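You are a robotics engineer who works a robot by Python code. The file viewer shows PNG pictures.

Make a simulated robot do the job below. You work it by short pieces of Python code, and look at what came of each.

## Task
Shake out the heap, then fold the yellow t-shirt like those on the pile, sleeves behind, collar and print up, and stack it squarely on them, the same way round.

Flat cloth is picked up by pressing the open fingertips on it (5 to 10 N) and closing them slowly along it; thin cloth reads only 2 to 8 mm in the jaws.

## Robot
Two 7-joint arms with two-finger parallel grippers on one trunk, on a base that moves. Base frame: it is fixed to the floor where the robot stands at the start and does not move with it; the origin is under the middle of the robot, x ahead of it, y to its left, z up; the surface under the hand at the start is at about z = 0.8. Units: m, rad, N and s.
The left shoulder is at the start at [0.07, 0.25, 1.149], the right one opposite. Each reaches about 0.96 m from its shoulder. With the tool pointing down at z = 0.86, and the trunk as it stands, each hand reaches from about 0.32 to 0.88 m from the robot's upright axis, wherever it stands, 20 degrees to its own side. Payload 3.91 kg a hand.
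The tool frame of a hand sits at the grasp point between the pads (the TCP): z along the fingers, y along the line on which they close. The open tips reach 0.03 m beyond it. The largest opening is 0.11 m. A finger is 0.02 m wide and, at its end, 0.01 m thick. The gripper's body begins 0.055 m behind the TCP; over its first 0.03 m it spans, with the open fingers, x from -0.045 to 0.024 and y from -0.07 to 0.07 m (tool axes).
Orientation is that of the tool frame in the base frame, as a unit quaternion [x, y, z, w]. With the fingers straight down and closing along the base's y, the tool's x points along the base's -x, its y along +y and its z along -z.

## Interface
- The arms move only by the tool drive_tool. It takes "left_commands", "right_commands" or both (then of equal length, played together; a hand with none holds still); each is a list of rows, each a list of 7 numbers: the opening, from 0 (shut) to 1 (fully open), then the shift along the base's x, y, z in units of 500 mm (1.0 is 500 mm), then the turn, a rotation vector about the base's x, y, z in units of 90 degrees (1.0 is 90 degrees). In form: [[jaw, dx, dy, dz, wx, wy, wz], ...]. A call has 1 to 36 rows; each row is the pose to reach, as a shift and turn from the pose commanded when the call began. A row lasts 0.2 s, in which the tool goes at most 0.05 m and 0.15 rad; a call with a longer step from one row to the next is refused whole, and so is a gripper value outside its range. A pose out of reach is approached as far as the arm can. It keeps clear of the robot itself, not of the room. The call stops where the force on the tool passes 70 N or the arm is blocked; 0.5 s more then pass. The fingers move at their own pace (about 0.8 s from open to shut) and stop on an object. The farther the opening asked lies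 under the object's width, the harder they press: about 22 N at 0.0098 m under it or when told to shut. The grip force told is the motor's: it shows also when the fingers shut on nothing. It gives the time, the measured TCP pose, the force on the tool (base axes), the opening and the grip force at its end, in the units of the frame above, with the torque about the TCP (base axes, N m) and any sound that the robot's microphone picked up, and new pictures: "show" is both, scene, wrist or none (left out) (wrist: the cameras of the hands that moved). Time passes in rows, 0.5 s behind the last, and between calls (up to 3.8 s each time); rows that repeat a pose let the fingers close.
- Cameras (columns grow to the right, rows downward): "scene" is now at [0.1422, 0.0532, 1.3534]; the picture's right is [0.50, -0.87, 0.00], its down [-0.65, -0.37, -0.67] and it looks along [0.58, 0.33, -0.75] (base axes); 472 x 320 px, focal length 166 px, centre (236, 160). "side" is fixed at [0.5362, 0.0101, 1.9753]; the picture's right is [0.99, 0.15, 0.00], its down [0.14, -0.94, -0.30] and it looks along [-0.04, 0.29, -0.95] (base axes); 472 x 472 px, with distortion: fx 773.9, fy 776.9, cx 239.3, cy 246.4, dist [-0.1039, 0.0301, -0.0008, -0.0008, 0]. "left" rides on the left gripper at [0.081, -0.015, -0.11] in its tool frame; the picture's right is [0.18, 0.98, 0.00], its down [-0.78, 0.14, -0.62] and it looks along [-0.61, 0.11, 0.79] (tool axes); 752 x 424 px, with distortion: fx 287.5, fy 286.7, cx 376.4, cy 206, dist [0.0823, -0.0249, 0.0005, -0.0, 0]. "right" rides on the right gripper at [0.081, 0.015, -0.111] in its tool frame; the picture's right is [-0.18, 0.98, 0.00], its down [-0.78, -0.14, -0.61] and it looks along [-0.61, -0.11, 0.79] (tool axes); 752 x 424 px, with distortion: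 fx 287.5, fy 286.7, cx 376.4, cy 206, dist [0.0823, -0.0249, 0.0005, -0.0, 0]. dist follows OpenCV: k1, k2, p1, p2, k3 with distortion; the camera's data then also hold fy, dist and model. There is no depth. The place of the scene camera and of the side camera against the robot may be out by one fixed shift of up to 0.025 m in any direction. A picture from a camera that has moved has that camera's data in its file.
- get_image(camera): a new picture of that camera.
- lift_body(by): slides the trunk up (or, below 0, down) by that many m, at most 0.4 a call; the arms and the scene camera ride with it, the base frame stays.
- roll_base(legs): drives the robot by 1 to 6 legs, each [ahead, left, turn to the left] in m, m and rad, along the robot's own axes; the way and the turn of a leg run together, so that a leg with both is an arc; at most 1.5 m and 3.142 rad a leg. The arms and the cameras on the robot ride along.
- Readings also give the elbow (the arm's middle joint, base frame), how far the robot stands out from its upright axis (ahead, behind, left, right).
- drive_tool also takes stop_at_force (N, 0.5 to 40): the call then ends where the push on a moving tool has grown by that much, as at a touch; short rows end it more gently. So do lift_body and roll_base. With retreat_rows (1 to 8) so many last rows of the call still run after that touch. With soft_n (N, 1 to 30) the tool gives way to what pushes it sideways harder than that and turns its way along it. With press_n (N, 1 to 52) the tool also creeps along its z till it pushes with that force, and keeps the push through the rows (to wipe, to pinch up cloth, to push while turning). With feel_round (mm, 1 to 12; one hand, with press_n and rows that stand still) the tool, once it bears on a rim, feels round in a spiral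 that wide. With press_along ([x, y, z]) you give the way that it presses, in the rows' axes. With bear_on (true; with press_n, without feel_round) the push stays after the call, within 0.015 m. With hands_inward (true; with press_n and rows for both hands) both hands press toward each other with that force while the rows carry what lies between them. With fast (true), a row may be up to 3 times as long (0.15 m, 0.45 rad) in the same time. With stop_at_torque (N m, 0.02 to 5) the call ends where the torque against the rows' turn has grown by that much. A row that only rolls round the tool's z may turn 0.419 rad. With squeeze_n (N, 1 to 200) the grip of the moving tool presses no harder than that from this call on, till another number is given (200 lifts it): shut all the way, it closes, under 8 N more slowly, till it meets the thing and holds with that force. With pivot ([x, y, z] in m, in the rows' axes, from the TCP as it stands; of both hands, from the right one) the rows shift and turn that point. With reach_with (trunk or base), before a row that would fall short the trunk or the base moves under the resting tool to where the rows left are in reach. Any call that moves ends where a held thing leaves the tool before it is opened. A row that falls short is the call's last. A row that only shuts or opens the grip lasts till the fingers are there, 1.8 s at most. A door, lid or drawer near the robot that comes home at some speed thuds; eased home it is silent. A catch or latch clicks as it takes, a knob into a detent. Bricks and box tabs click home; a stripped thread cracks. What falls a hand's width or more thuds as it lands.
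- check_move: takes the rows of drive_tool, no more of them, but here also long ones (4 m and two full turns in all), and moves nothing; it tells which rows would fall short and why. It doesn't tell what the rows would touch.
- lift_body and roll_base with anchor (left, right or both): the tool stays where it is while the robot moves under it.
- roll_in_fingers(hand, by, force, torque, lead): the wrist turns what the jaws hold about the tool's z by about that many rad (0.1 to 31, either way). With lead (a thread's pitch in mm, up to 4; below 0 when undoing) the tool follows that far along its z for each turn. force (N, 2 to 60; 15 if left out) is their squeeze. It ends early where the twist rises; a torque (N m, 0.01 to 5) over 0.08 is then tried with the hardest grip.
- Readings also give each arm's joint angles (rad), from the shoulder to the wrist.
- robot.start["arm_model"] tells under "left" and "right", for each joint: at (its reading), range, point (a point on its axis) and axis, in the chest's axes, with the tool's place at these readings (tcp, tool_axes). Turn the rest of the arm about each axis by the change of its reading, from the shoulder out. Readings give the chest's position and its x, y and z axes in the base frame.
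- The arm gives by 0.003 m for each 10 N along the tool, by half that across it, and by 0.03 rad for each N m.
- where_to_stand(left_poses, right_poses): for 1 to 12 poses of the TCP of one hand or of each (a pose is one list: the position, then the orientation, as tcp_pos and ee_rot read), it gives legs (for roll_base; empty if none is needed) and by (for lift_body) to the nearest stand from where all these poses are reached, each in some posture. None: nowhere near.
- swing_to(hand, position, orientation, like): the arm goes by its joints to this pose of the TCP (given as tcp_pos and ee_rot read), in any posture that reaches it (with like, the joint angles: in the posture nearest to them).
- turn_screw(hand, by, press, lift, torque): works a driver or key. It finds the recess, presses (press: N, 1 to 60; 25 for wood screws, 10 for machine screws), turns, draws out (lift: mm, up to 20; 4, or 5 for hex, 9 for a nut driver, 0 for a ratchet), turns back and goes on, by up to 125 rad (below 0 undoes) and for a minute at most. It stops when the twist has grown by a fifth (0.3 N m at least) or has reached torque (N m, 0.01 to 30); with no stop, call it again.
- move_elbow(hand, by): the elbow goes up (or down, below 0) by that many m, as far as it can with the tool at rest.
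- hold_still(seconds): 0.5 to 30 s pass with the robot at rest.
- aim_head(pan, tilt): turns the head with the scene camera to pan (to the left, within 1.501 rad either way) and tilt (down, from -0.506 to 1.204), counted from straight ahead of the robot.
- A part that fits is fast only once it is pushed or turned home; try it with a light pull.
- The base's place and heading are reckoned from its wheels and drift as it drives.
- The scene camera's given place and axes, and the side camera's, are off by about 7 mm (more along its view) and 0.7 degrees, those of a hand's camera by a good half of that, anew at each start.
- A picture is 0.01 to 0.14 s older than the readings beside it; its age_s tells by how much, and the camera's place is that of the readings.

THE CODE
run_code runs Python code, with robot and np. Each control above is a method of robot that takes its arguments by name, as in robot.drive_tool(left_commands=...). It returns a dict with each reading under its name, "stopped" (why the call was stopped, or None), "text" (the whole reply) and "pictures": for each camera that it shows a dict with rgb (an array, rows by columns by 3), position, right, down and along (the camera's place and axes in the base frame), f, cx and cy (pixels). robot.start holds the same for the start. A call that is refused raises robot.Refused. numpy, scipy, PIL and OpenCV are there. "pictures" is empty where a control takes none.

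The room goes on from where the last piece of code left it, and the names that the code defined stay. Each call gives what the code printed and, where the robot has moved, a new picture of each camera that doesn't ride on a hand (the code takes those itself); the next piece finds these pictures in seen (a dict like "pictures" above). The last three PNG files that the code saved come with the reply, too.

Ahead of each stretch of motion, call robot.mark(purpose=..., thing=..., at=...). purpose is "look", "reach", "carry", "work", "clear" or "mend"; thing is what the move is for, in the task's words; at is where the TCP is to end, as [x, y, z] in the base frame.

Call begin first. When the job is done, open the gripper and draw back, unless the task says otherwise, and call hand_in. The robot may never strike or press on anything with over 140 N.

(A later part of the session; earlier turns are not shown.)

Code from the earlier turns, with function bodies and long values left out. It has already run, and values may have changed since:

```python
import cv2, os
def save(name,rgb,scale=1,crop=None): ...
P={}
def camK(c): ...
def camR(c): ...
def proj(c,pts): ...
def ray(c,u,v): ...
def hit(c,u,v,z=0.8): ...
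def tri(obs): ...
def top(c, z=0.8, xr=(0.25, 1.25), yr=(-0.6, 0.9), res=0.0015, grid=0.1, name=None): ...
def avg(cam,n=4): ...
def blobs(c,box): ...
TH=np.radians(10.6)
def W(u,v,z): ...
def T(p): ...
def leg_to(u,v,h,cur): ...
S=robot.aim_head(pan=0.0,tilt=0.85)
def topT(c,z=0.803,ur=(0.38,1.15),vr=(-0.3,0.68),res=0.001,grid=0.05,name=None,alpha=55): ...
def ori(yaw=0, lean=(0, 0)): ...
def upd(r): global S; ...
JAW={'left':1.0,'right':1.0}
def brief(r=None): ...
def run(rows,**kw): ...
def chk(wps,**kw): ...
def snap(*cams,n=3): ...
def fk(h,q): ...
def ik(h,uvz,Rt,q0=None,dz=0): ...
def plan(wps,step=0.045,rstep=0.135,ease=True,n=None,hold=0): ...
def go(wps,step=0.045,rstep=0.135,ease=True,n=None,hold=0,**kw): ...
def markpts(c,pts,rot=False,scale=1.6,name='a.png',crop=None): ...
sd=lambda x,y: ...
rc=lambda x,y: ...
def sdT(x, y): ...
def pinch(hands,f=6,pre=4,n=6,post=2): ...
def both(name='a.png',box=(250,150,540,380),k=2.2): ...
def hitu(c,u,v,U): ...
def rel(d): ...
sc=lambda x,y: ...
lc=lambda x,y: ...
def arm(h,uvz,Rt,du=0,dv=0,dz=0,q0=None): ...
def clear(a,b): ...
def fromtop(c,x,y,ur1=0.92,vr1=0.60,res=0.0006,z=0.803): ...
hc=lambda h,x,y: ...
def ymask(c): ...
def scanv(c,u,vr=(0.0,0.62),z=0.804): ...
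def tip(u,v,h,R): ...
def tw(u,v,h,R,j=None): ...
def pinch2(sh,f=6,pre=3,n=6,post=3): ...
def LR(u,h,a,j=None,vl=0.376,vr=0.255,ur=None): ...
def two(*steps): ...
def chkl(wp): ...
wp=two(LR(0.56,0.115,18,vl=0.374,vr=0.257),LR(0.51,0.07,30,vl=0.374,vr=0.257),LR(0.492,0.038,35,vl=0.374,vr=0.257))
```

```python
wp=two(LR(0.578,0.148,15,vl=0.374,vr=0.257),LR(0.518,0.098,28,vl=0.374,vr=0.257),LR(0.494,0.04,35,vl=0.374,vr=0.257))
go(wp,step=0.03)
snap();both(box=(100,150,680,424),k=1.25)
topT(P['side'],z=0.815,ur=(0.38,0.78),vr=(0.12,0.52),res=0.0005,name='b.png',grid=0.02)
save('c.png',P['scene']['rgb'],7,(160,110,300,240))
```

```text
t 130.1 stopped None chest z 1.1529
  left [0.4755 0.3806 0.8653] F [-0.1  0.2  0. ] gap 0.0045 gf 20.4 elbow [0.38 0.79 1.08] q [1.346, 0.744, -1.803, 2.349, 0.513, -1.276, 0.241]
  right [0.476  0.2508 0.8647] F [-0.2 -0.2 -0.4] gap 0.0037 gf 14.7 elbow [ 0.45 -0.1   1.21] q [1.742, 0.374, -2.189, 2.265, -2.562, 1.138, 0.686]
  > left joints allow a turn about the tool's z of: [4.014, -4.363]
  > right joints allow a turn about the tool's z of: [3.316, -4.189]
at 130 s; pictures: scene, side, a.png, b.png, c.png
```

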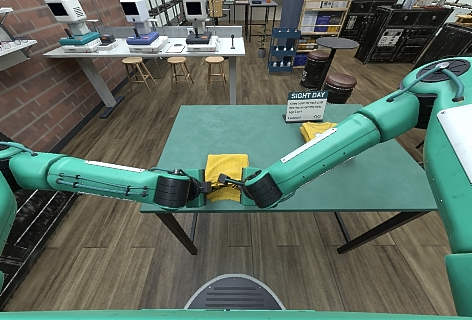

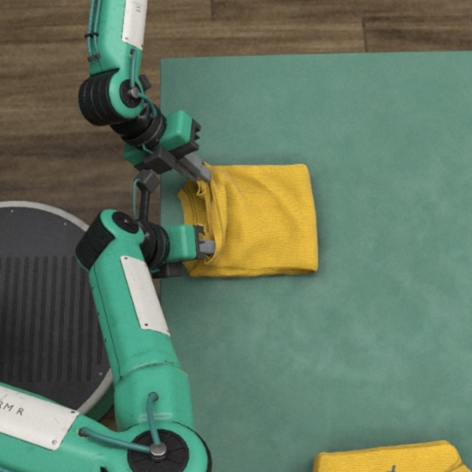

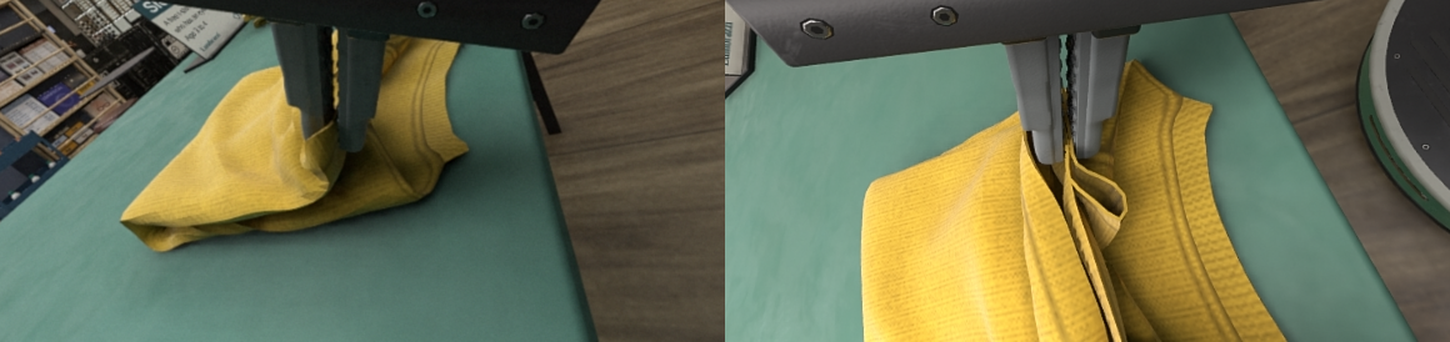

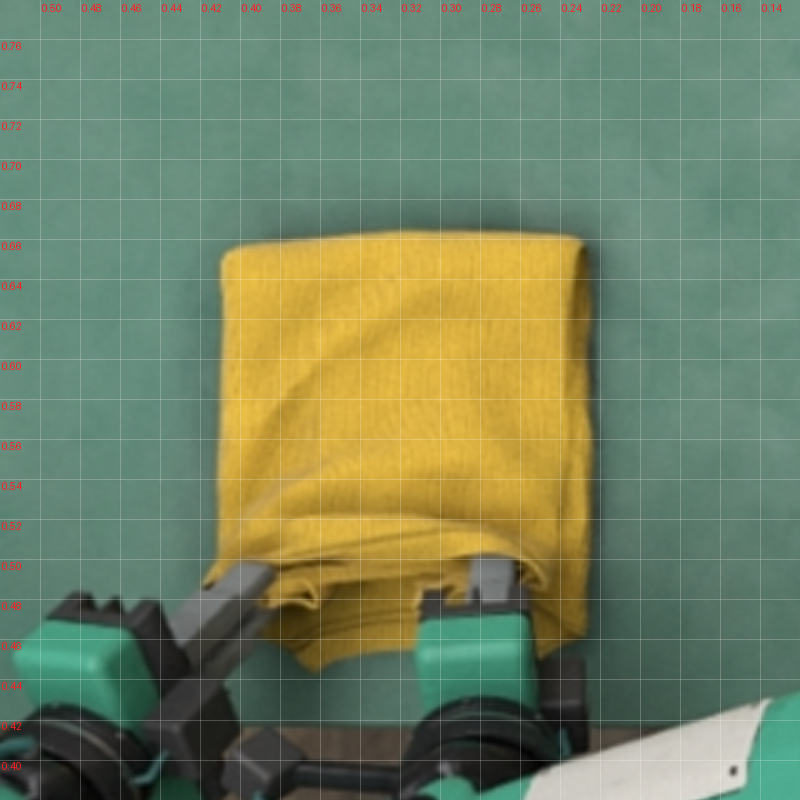

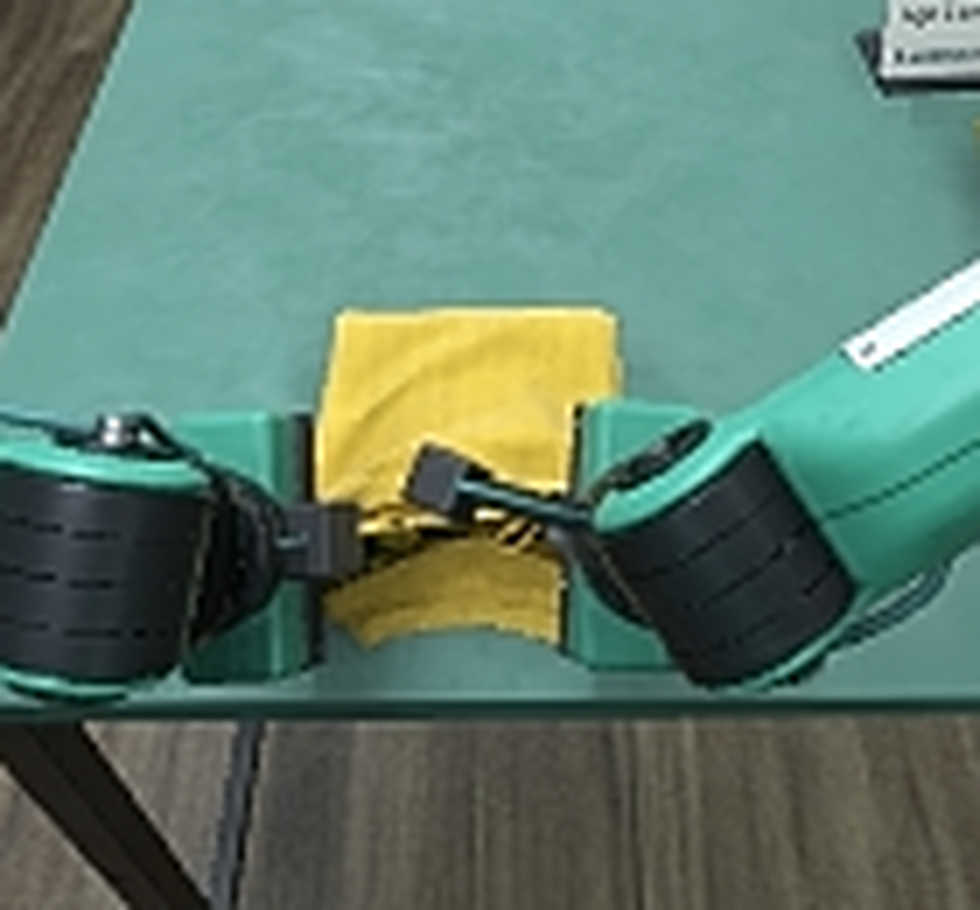

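```python
go(two(LR(0.488,0.028,36,0.0,vl=0.374,vr=0.257),LR(0.488,0.029,36,0.2,vl=0.374,vr=0.257)),n=4,ease=False)
robot.mark(purpose='clear',thing='hem of the yellow t-shirt',at=W(0.47,0.40,0.95).tolist())
wp=two(LR(0.462,0.03,30,0.2,vl=0.374,vr=0.257),LR(0.445,0.06,22,0.25,vl=0.374,vr=0.257),LR(0.50,0.14,8,0.4,vl=0.385,vr=0.235),LR(0.65,0.11,-8,0.45,vl=0.385,vr=0.245))
chk(wp,step=0.035)
go(wp,step=0.035)
snap();both(box=(0,130,752,424),k=1.0)
topT(P['side'],z=0.82,ur=(0.38,0.78),vr=(0.12,0.52),res=0.0005,name='b.png',grid=0.02)
save('c.png',P['scene']['rgb'],9,(180,130,280,225))
```

```text
t 132.7 stopped None chest z 1.1528
  left [0.4712 0.381  0.8535] F [-0.   0.3  0. ] gap 0.0216 gf 0.1 elbow [0.38 0.79 1.07] q [1.309, 0.74, -1.817, 2.349, 0.445, -1.286, 0.264]
  right [0.4702 0.2506 0.8538] F [0.4 0.2 0. ] gap 0.0217 gf 0.1 elbow [ 0.45 -0.1   1.19] q [1.709, 0.368, -2.199, 2.269, -2.611, 1.166, 0.707]
  > left joints allow a turn about the tool's z of: [4.014, -4.363]
  > right joints allow a turn about the tool's z of: [3.316, -4.189]
12 rows: every row is in reach
t 135.6 stopped None chest z 1.1493
  left [0.654  0.392  0.9398] F [-0.1  0.5  0.3] gap 0.0495 gf 0.1 elbow [0.43 0.72 1.14] q [1.545, 0.534, -1.592, 1.438, 1.815, -1.428, -0.686]
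  right [0.654  0.2369 0.9398] F [-0.1 -0.2 -0.3] gap 0.0499 gf 0.1 elbow [ 0.45 -0.09  1.22] q [1.765, 0.354, -1.946, 1.377, -1.054, 1.199, -0.703]
  > left joints allow a turn about the tool's z of: [2.269, -4.014]
  > right joints allow a turn about the tool's z of: [4.014, -2.269]
at 136 s; pictures: scene, side, a.png, b.png, c.png
```

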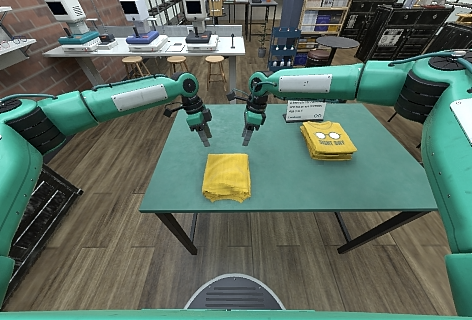

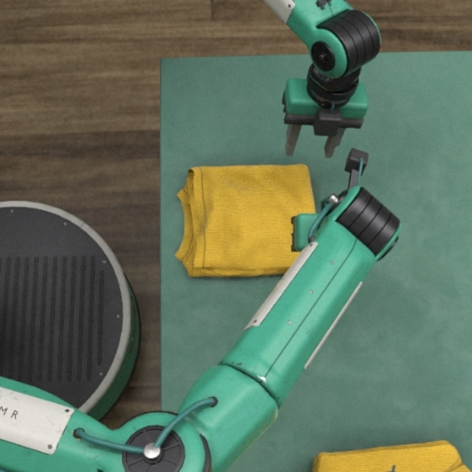

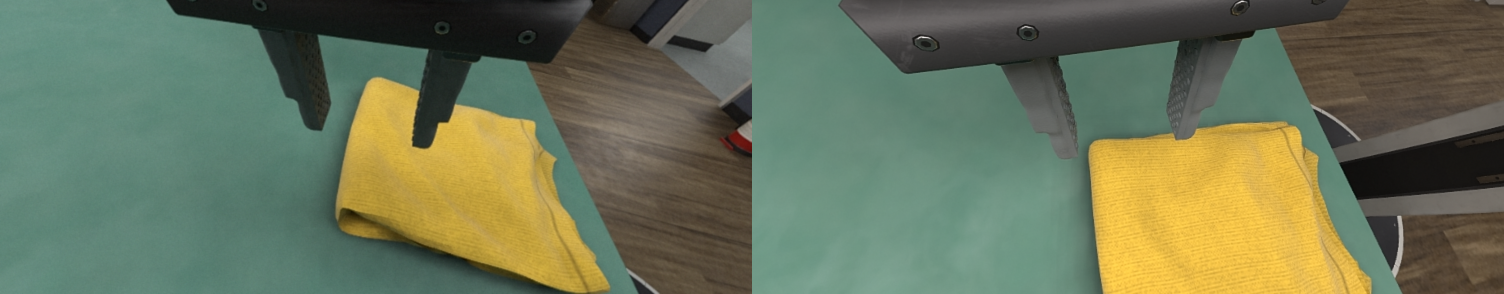

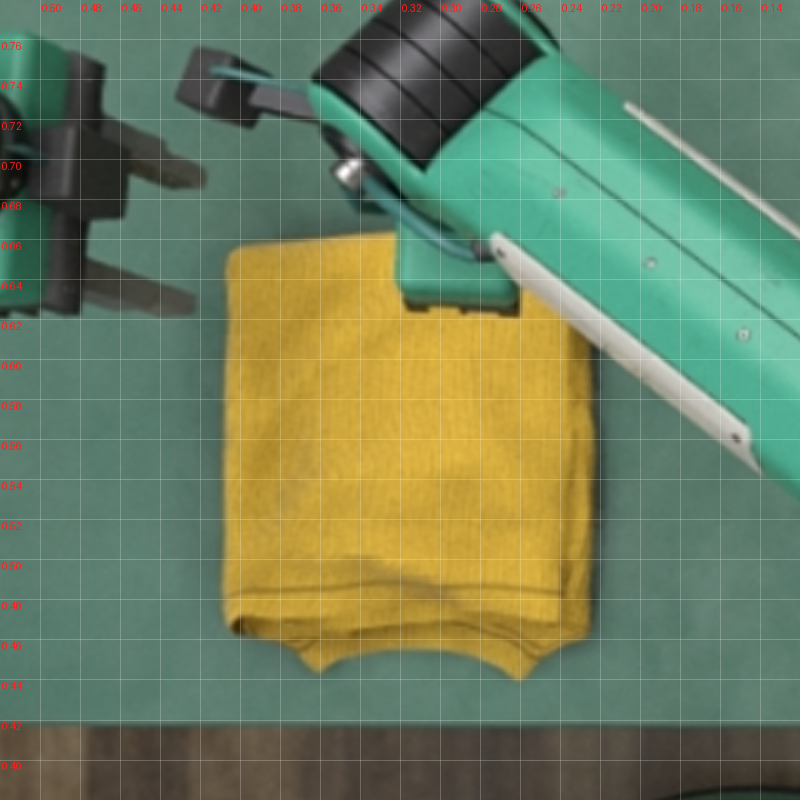

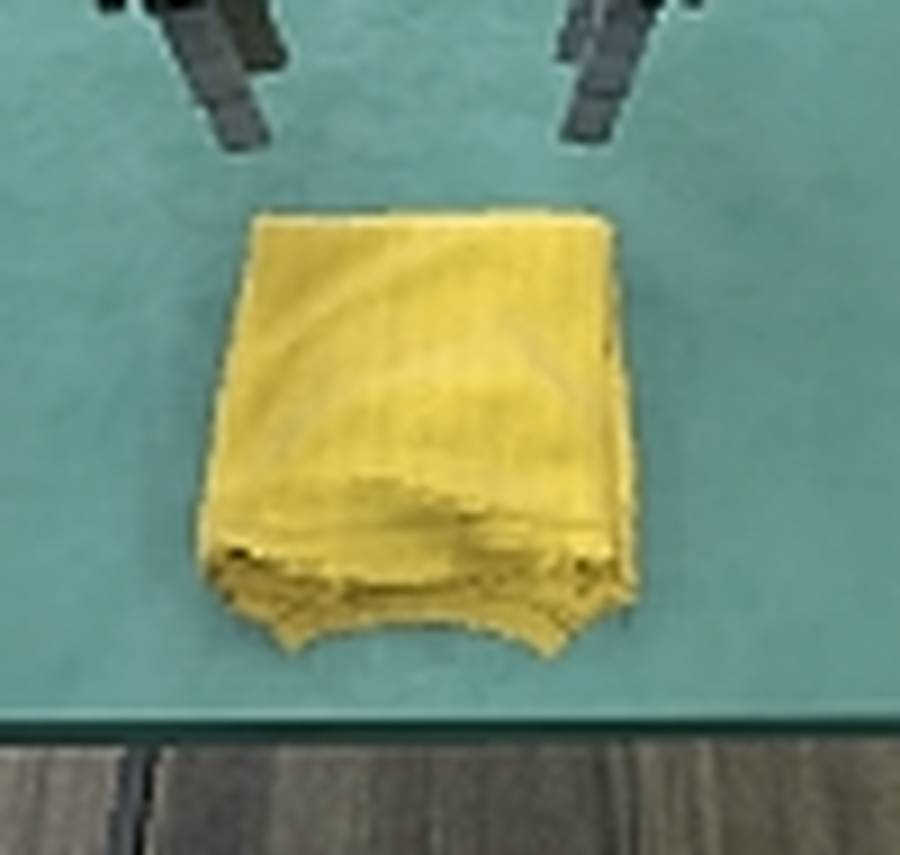

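```python
snap(n=5)
topT(P['left'],z=0.815,ur=(0.42,0.72),vr=(0.18,0.46),res=0.0004,grid=0.02,name='a.png')
topT(P['right'],z=0.815,ur=(0.42,0.72),vr=(0.18,0.46),res=0.0004,grid=0.02,name='b.png')
save('c.png',np.rot90(P['left']['rgb'],2),3.5,(290,170,630,424))
def scanu(c,v,ur=(0.40,0.95),z=0.815):
    us=np.arange(ur[0],ur[1],0.0005);uv=proj(c,np.array([W(u,v,z) for u in us])).astype(np.float32)
    a=cv2.remap(c['rgb'],uv[:,0][None],uv[:,1][None],cv2.INTER_LINEAR)[0].astype(int)
    m=(a[:,0]>a[:,1])&((a[:,0]-a[:,2])>55);e=np.flatnonzero(np.diff(m.astype(int)));return us[e].round(4)
for v in (0.375,0.315,0.255): print(v,[scanu(P[c],v,(0.4,0.72)) for c in('left','right','side')])
print(T(P['left']['position']),T(P['right']['position']))
chkl(two(LR(0.65,0.05,-30,0.33),LR(0.65,0.016,-30),LR(0.60,0.14,-10),LR(0.52,0.24,10),LR(0.60,0.36,20)))
```

```text
0.375 [array([0.4615, 0.6635]), array([], dtype=float64), array([0.455 , 0.6595])]
0.315 [array([0.47 , 0.668]), array([0.4615, 0.6655]), array([0.4555, 0.626 ])]
0.255 [array([0.47  , 0.566 , 0.6045, 0.6675]), array([0.457 , 0.6655]), array([0.4465, 0.6345])]
[0.65391807 0.49882313 1.0278    ] [0.68577404 0.28796496 1.0643    ]
every row is in reach
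at 136 s; pictures: scene, side, a.png, b.png, c.png
```

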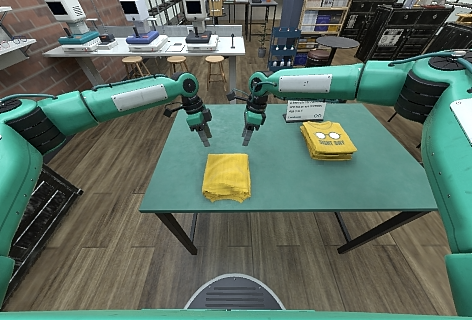

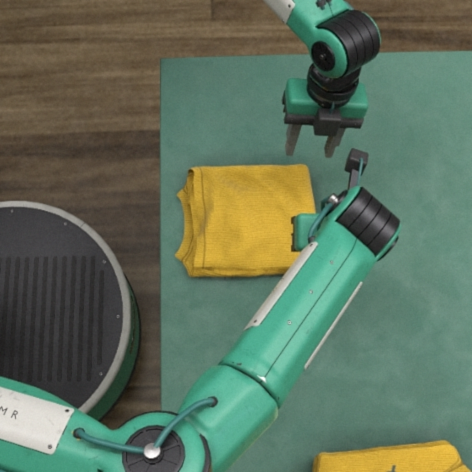

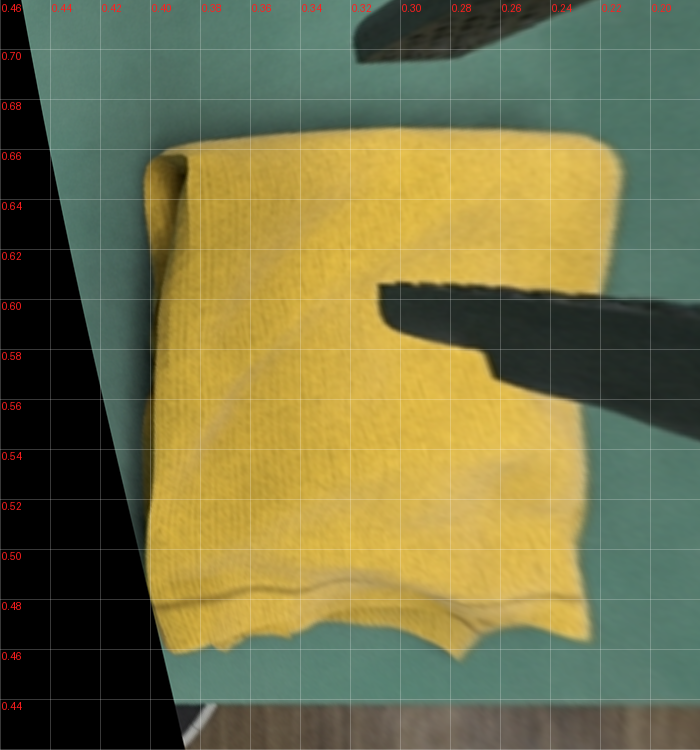

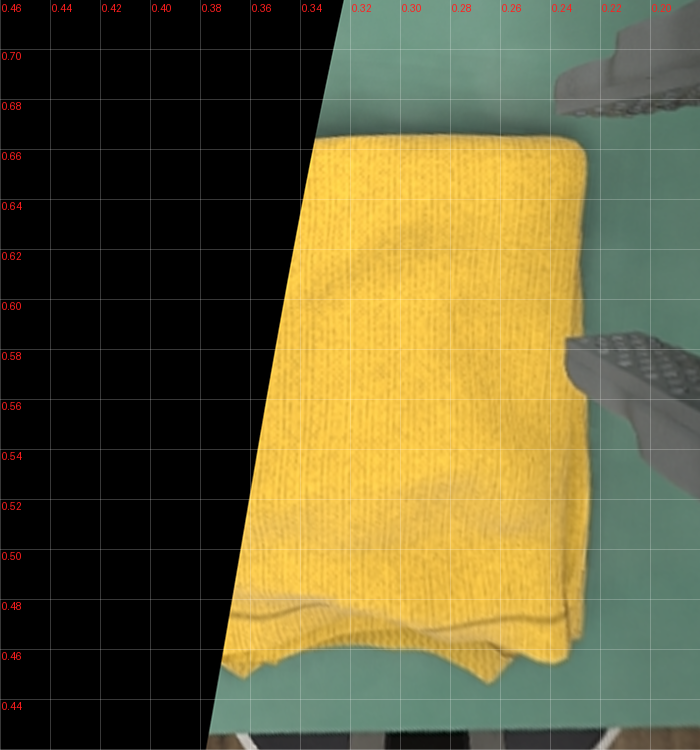

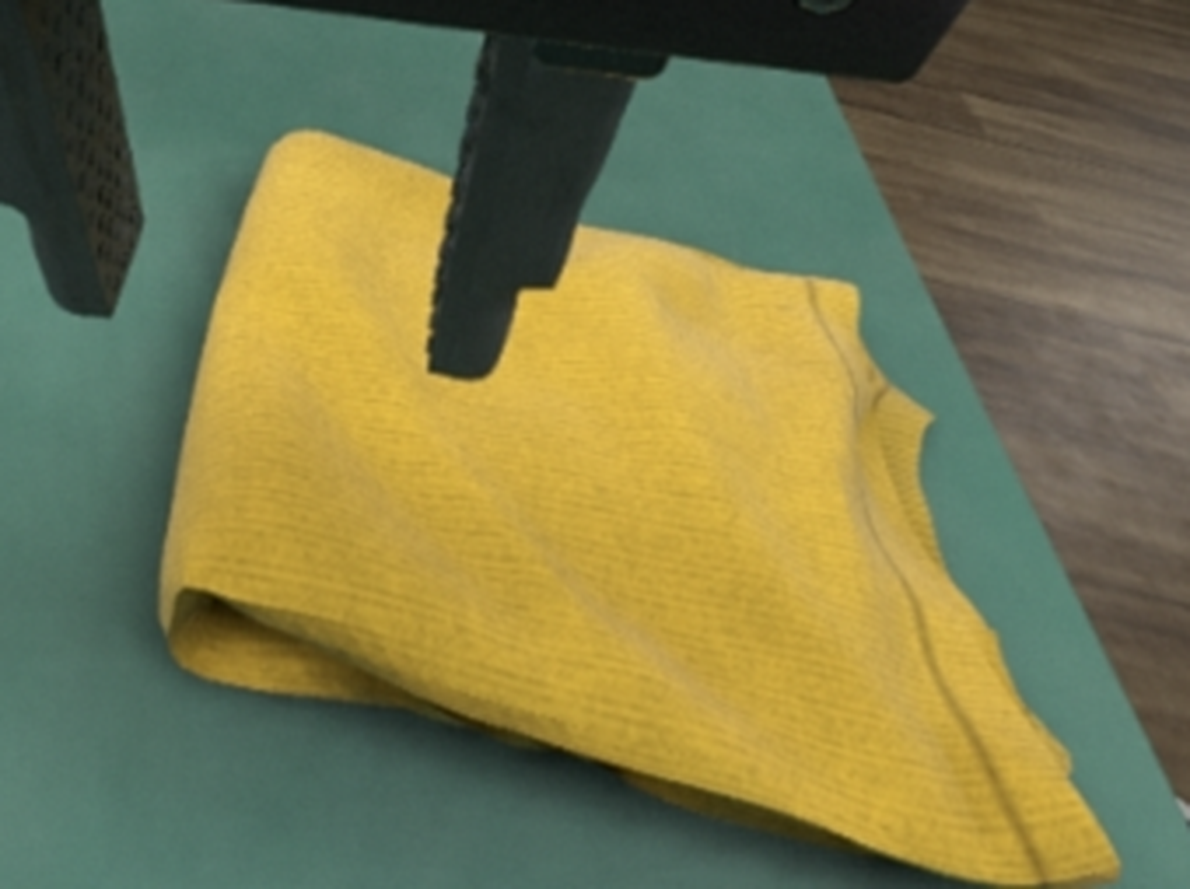

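```python
A=-35
def LR2(du,h,a,j=None): return LR(0.663+du,h,a,j,vl=0.374,vr=0.258,ur=0.6655+du)
wp=two(LR2(0.0,0.06,A,0.28),LR2(-0.003,0.019,A,0.28))
chk(wp,step=0.03)
```

```text
7 rows: every row is in reach
at 136 s; pictures: scene, side
```

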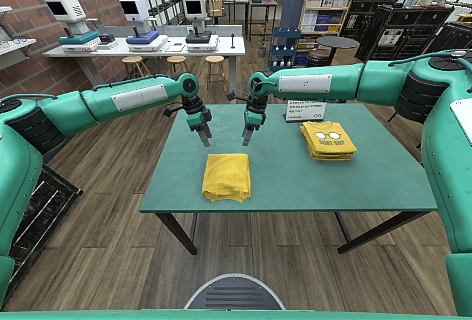

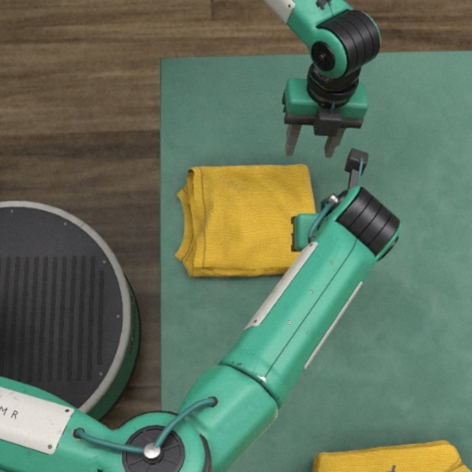

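```python
robot.mark(purpose='reach',thing='folded end of the yellow t-shirt',at=W(*wp['left'][-1][0]).tolist())
go(wp,step=0.03)
snap('left','right');both(box=(200,150,600,400),k=1.8)
```

```text
t 137.6 stopped None chest z 1.1515
  left [0.6774 0.3812 0.843 ] F [0.1 0.2 0.5] gap 0.0305 gf 0.1 elbow [0.46 0.6  1.07] q [1.367, 0.225, -1.602, 0.775, 2.011, -1.768, -1.007]
  right [0.6802 0.2517 0.8436] F [ 0.3 -0.2 -0.3] gap 0.03 gf 0.0 elbow [0.47 0.03 1.1 ] q [1.457, 0.044, -1.901, 0.63, -0.845, 1.681, -1.051]
  > left joints allow a turn about the tool's z of: [1.92, -4.189]
  > right joints allow a turn about the tool's z of: [4.189, -1.92]
at 138 s; pictures: scene, side, a.png
```

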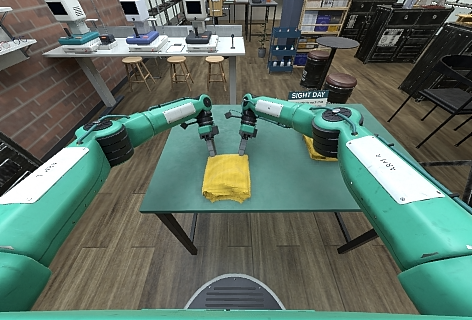

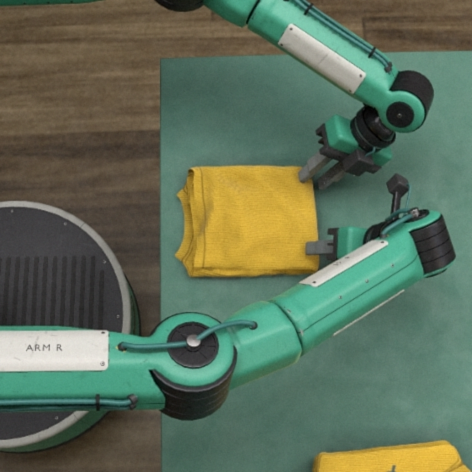

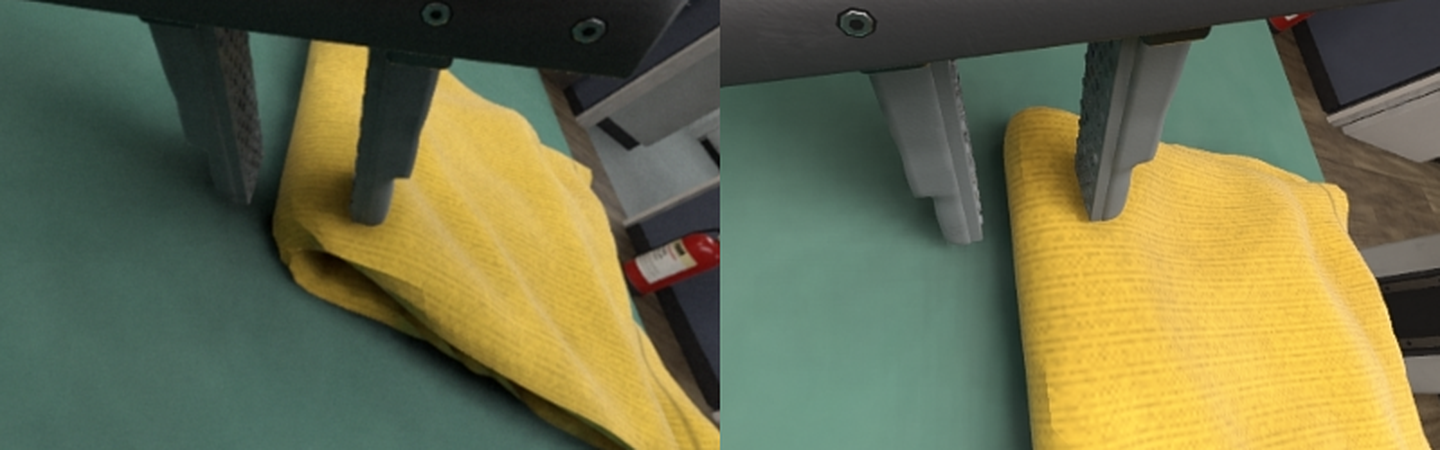

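```python
d=np.array((-0.008,0,-0.005));n=7
rows={h+'_commands':[[JAW[h]*(1-(i+1)/n)]+rel(d*(i+1)/n)+[0,0,0] for i in range(n)]+[[0]+rel(d)+[0,0,0]]*3 for h in('left','right')}
run(rows)
snap('left','right');both(box=(200,150,600,400),k=1.8)
```

```text
t 139.9 stopped None chest z 1.1515
  left [0.6699 0.3812 0.8386] F [0.4 0.1 0.9] gap 0.0 gf 17.8 elbow [0.46 0.61 1.07] q [1.358, 0.248, -1.6, 0.824, 2.007, -1.751, -0.988]
  right [0.6725 0.2514 0.8392] F [-0.3 -0.3  2.3] gap 0.0042 gf 21.8 elbow [0.47 0.03 1.1 ] q [1.454, 0.061, -1.899, 0.672, -0.845, 1.665, -1.031]
  > left joints allow a turn about the tool's z of: [1.92, -4.189]
  > right joints allow a turn about the tool's z of: [4.189, -1.92]
at 140 s; pictures: scene, side, a.png
```

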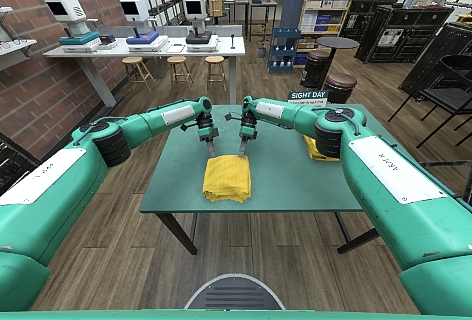

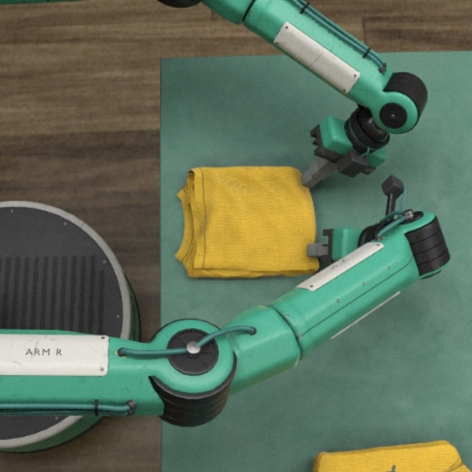

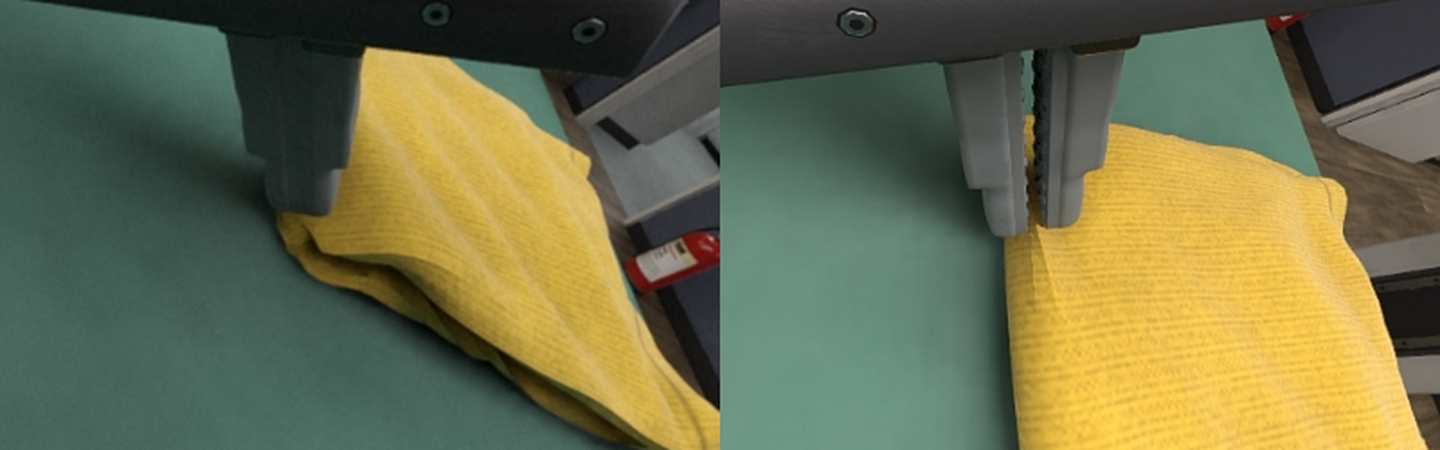

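```python
robot.mark(purpose='mend',thing='grip on the folded end of the yellow t-shirt',at=W(0.66,0.381,0.84).tolist())
wp=two(LR2(-0.008,0.019,-34,0.22),LR2(-0.005,0.035,-24,0.34),LR2(-0.008,0.045,-12,0.34))
go(wp,step=0.02,rstep=0.1)
snap('left','right');both(box=(200,150,600,400),k=1.8)
for v in (0.375,0.315,0.255): print(v,[scanu(P[c],v,(0.6,0.72)) for c in('left','right')])
topT(P['left'],z=0.815,ur=(0.58,0.72),vr=(0.2,0.44),res=0.0003,grid=0.02,name='b.png')
topT(P['right'],z=0.815,ur=(0.58,0.72),vr=(0.2,0.44),res=0.0003,grid=0.02,name='c.png')
```

```text
t 141.4 stopped None chest z 1.151
  left [0.6611 0.3808 0.8749] F [0.  0.2 0.3] gap 0.0377 gf 0.1 elbow [0.44 0.69 1.11] q [1.449, 0.464, -1.616, 1.318, 1.81, -1.401, -0.747]
  right [0.6626 0.2504 0.8738] F [ 0.3 -0.5 -0.2] gap 0.0377 gf 0.0 elbow [ 0.46 -0.06  1.18] q [1.651, 0.276, -1.974, 1.239, -1.037, 1.187, -0.785]
  > left joints allow a turn about the tool's z of: [2.269, -3.84]
  > right joints allow a turn about the tool's z of: [4.014, -2.269]
0.375 [array([0.663]), array([], dtype=float64)]
0.315 [array([0.605, 0.631, 0.669]), array([0.6665])]
0.255 [array([0.629, 0.669]), array([0.608 , 0.624 , 0.6675])]
at 141 s; pictures: scene, side, a.png, b.png, c.png
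```

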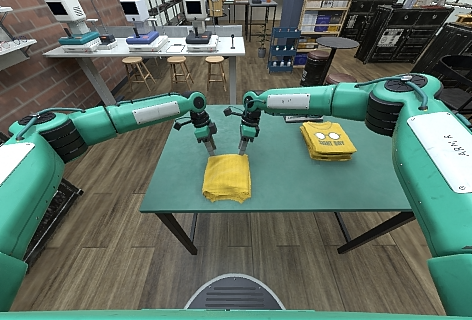

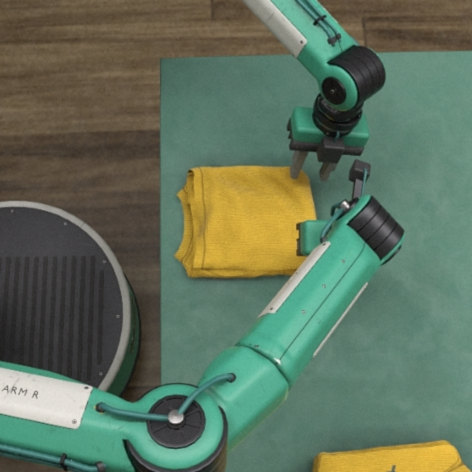

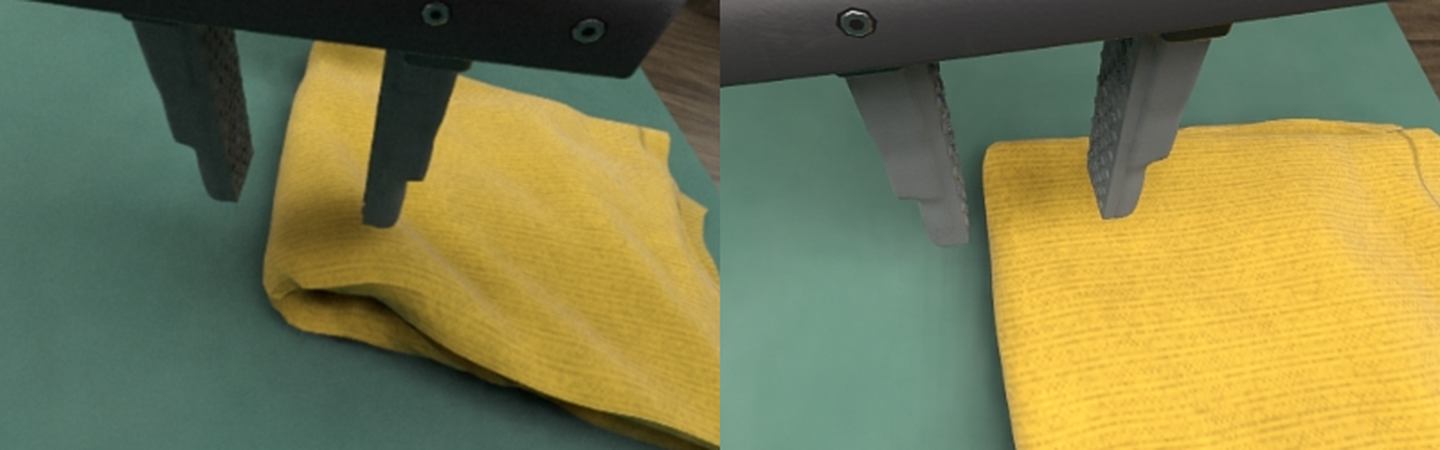

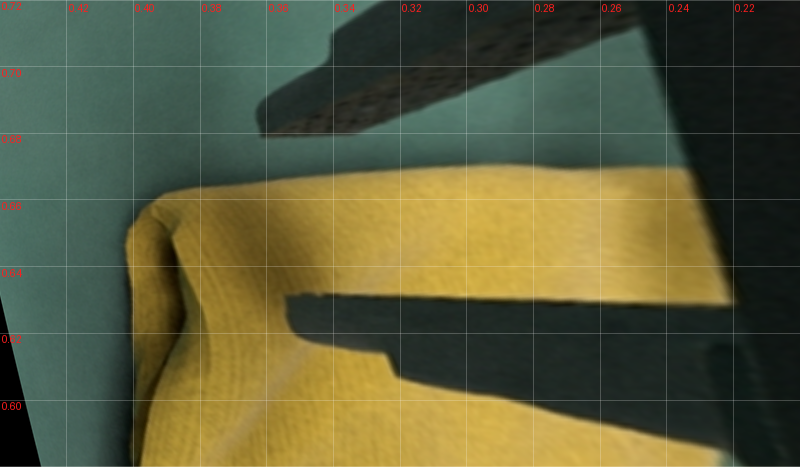

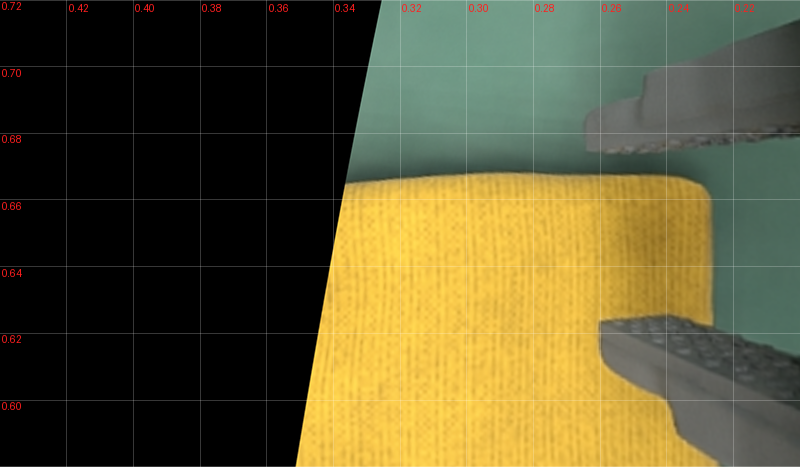

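```python
go(two(LR(0.652,0.016,-12,vl=0.372,vr=0.258,ur=0.6565)),step=0.02)
pinch2({'left':(-0.008,0,-0.001),'right':(-0.008,0,-0.001)},f=6,pre=4,post=4)
snap('left','right');both(box=(200,150,600,400),k=1.8)
```

```text
t 142.4 stopped None chest z 1.1514
  left [0.6579 0.3794 0.845 ] F [-0.1  0.4  0.6] gap 0.0377 gf 0.1 elbow [0.44 0.69 1.09] q [1.419, 0.459, -1.646, 1.312, 1.792, -1.349, -0.757]
  right [0.6626 0.2512 0.8452] F [ 0.2 -0.2 -0.2] gap 0.0377 gf 0.2 elbow [ 0.46 -0.05  1.16] q [1.604, 0.262, -1.981, 1.206, -1.045, 1.169, -0.799]
  > left joints allow a turn about the tool's z of: [2.094, -3.84]
  > right joints allow a turn about the tool's z of: [4.014, -2.269]
t 145.6 stopped None chest z 1.1514
  left [0.6489 0.3774 0.8418] F [0.8 0.  7. ] gap 0.0083 gf 17.4 elbow [0.44 0.69 1.09] q [1.407, 0.469, -1.642, 1.34, 1.78, -1.34, -0.747]
  right [0.6537 0.2529 0.8416] F [ 0.4 -0.6  5.9] gap 0.0077 gf 15.8 elbow [ 0.46 -0.06  1.16] q [1.599, 0.272, -1.981, 1.237, -1.054, 1.147, -0.782]
  > left joints allow a turn about the tool's z of: [2.269, -3.84]
  > right joints allow a turn about the tool's z of: [4.014, -2.269]
at 146 s; pictures: scene, side, a.png
```

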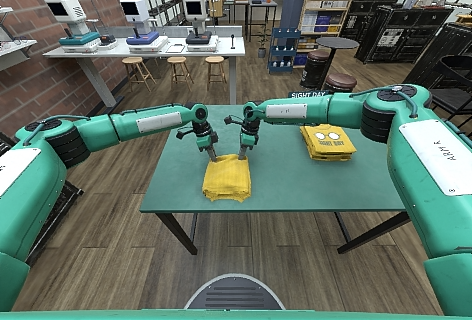

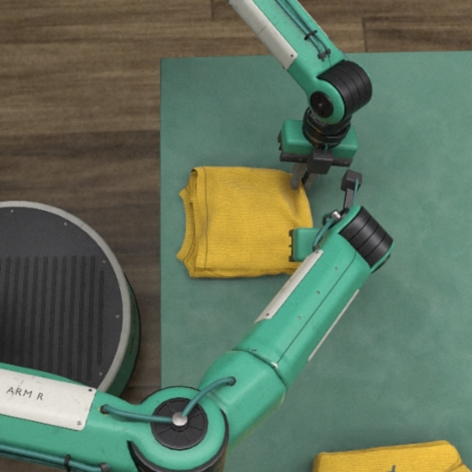

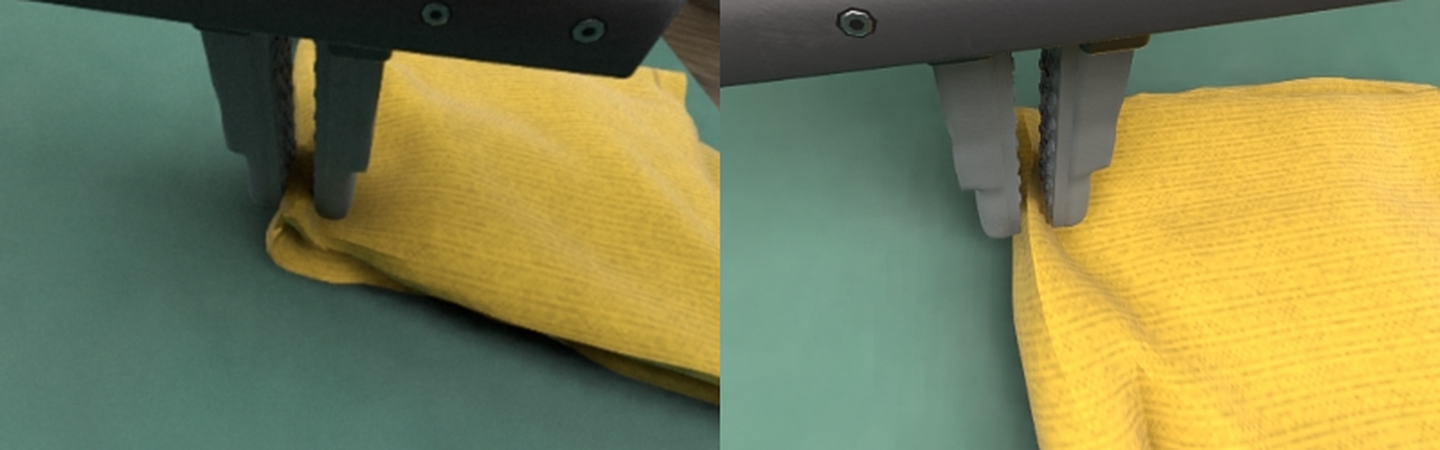

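```python
def LR3(u,h,a,j=None,vc=0.315): return LR(u,h,a,j,vl=vc+0.056,vr=vc-0.056,ur=u+0.003)
wp=two(LR3(0.632,0.07,-12),LR3(0.59,0.17,-5),LR3(0.56,0.25,5),LR3(0.58,0.345,15))
chk(wp,step=0.03)
robot.mark(purpose='carry',thing='folded yellow t-shirt to the pile',at=W(0.63,-0.07,0.91).tolist())
go(wp,step=0.03,hold=1)
snap();both(box=(100,150,680,424),k=1.25)
save('b.png',P['scene']['rgb'],7,(160,30,300,170))
```

```text
14 rows: every row is in reach
t 148.8 stopped None chest z 1.151
  left [0.5723 0.3792 1.1717] F [ 0.1 -0.  -0.3] gap 0.0072 gf 14.8 elbow [0.39 0.76 1.26] q [1.895, 0.651, -1.442, 1.847, 1.744, -1.496, -0.326]
  right [0.5756 0.2514 1.1714] F [-0.1  0.  -0.6] gap 0.0068 gf 13.6 elbow [ 0.37 -0.13  1.37] q [2.22, 0.466, -1.859, 1.768, -1.169, 1.182, -0.347]
  > left joints allow a turn about the tool's z of: [2.618, -3.316]
  > right joints allow a turn about the tool's z of: [3.84, -2.618]
at 150 s; pictures: scene, side, a.png, b.png
```

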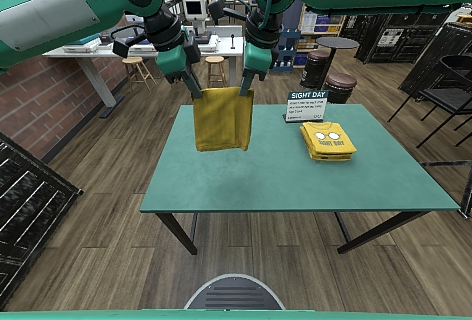

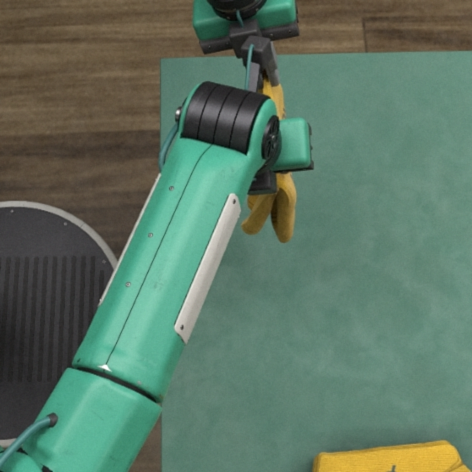

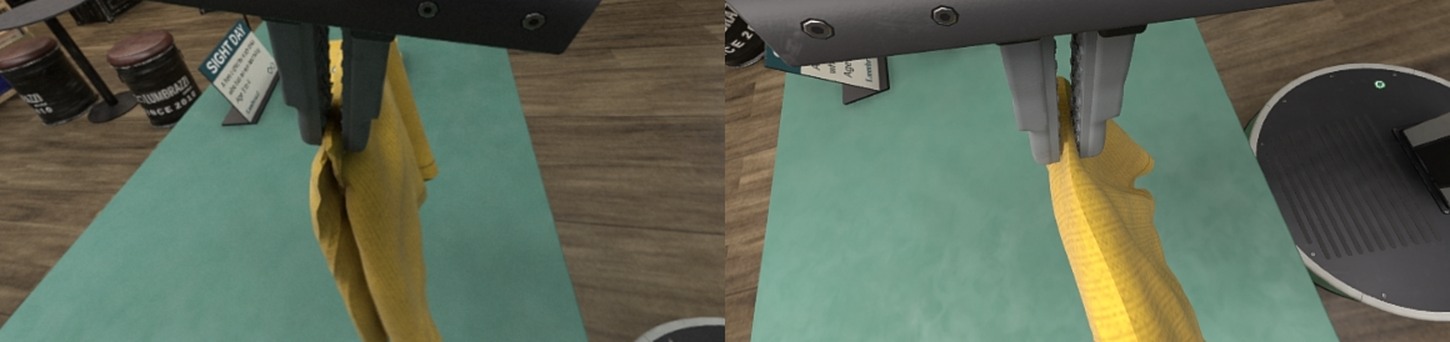

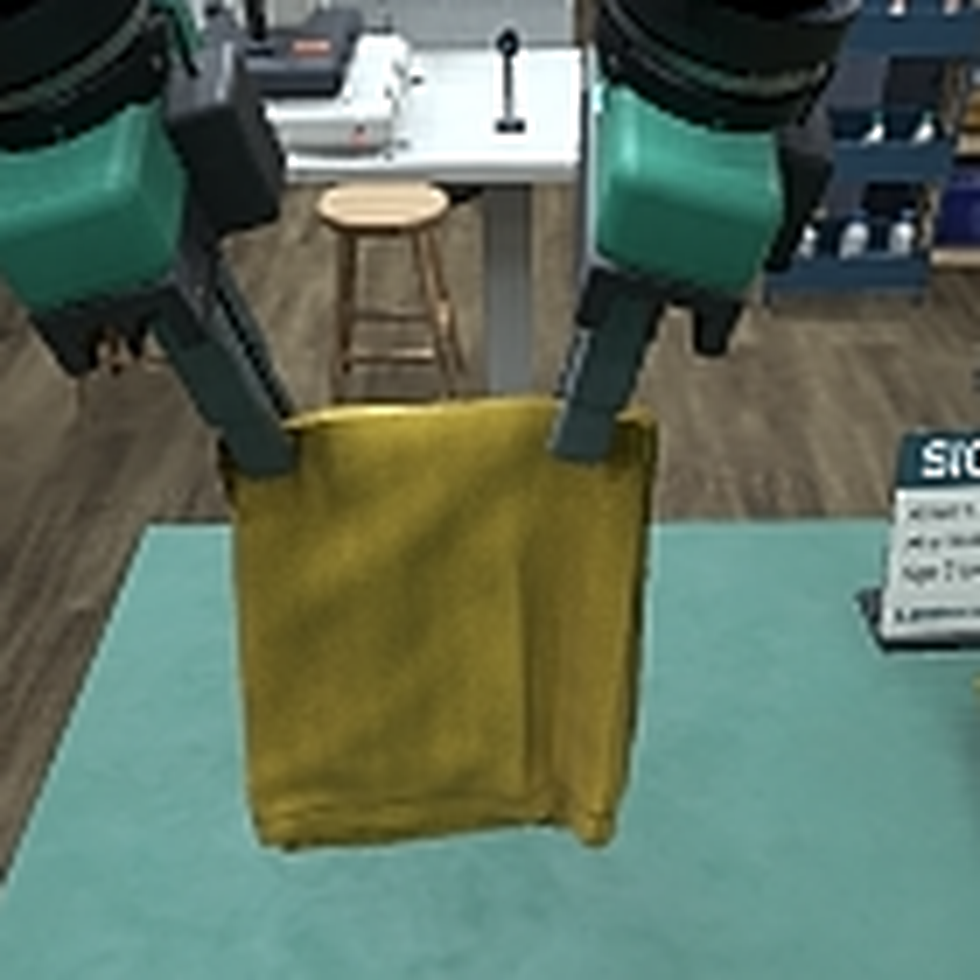

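```python
sc=lambda x,y:(P['scene'],160+x/7-.5,30+y/7-.5)
for n,o in dict(hemR=[sc(603,842),(P['side'],247,233)],hemL=[sc(258,840),(P['left'],752-(100+432/1.25),424-(150+178/1.25))]).items():
    p,e=tri(o);print(n,T(p).round(3),np.round(e,3))
save('c.png',P['side']['rgb'],6,(220,150,330,260))
Pl=dict(P)
cur=S['robot x, y, heading'];print(T([cur[0],cur[1],0]),cur[2])
upd(robot.roll_base(legs=[leg_to(0.035,-0.16,TH,cur)]));brief()
snap(n=5);both(box=(0,130,752,424),k=1.0)
save('b.png',P['scene']['rgb'],7,(160,50,300,190))
```

```text
hemR [0.552 0.248 0.959] [0.001 0.001]
hemL [0.516 0.366 1.052] [0.046 0.046]
[0.0022498  0.28220182 0.        ] 0.178
t 152.8 stopped None chest z 1.1512
  left [ 0.6054 -0.0527  1.1712] F [-0.1  0.1 -0.2] gap 0.0072 gf 15.0 elbow [0.42 0.33 1.26] q [1.895, 0.651, -1.442, 1.847, 1.744, -1.496, -0.325]
  right [ 0.6093 -0.1803  1.1709] F [ 0.1  0.1 -0.7] gap 0.0068 gf 13.6 elbow [ 0.4  -0.56  1.37] q [2.22, 0.466, -1.859, 1.77, -1.169, 1.18, -0.346]
at 153 s; pictures: scene, side, c.png, a.png, b.png
```

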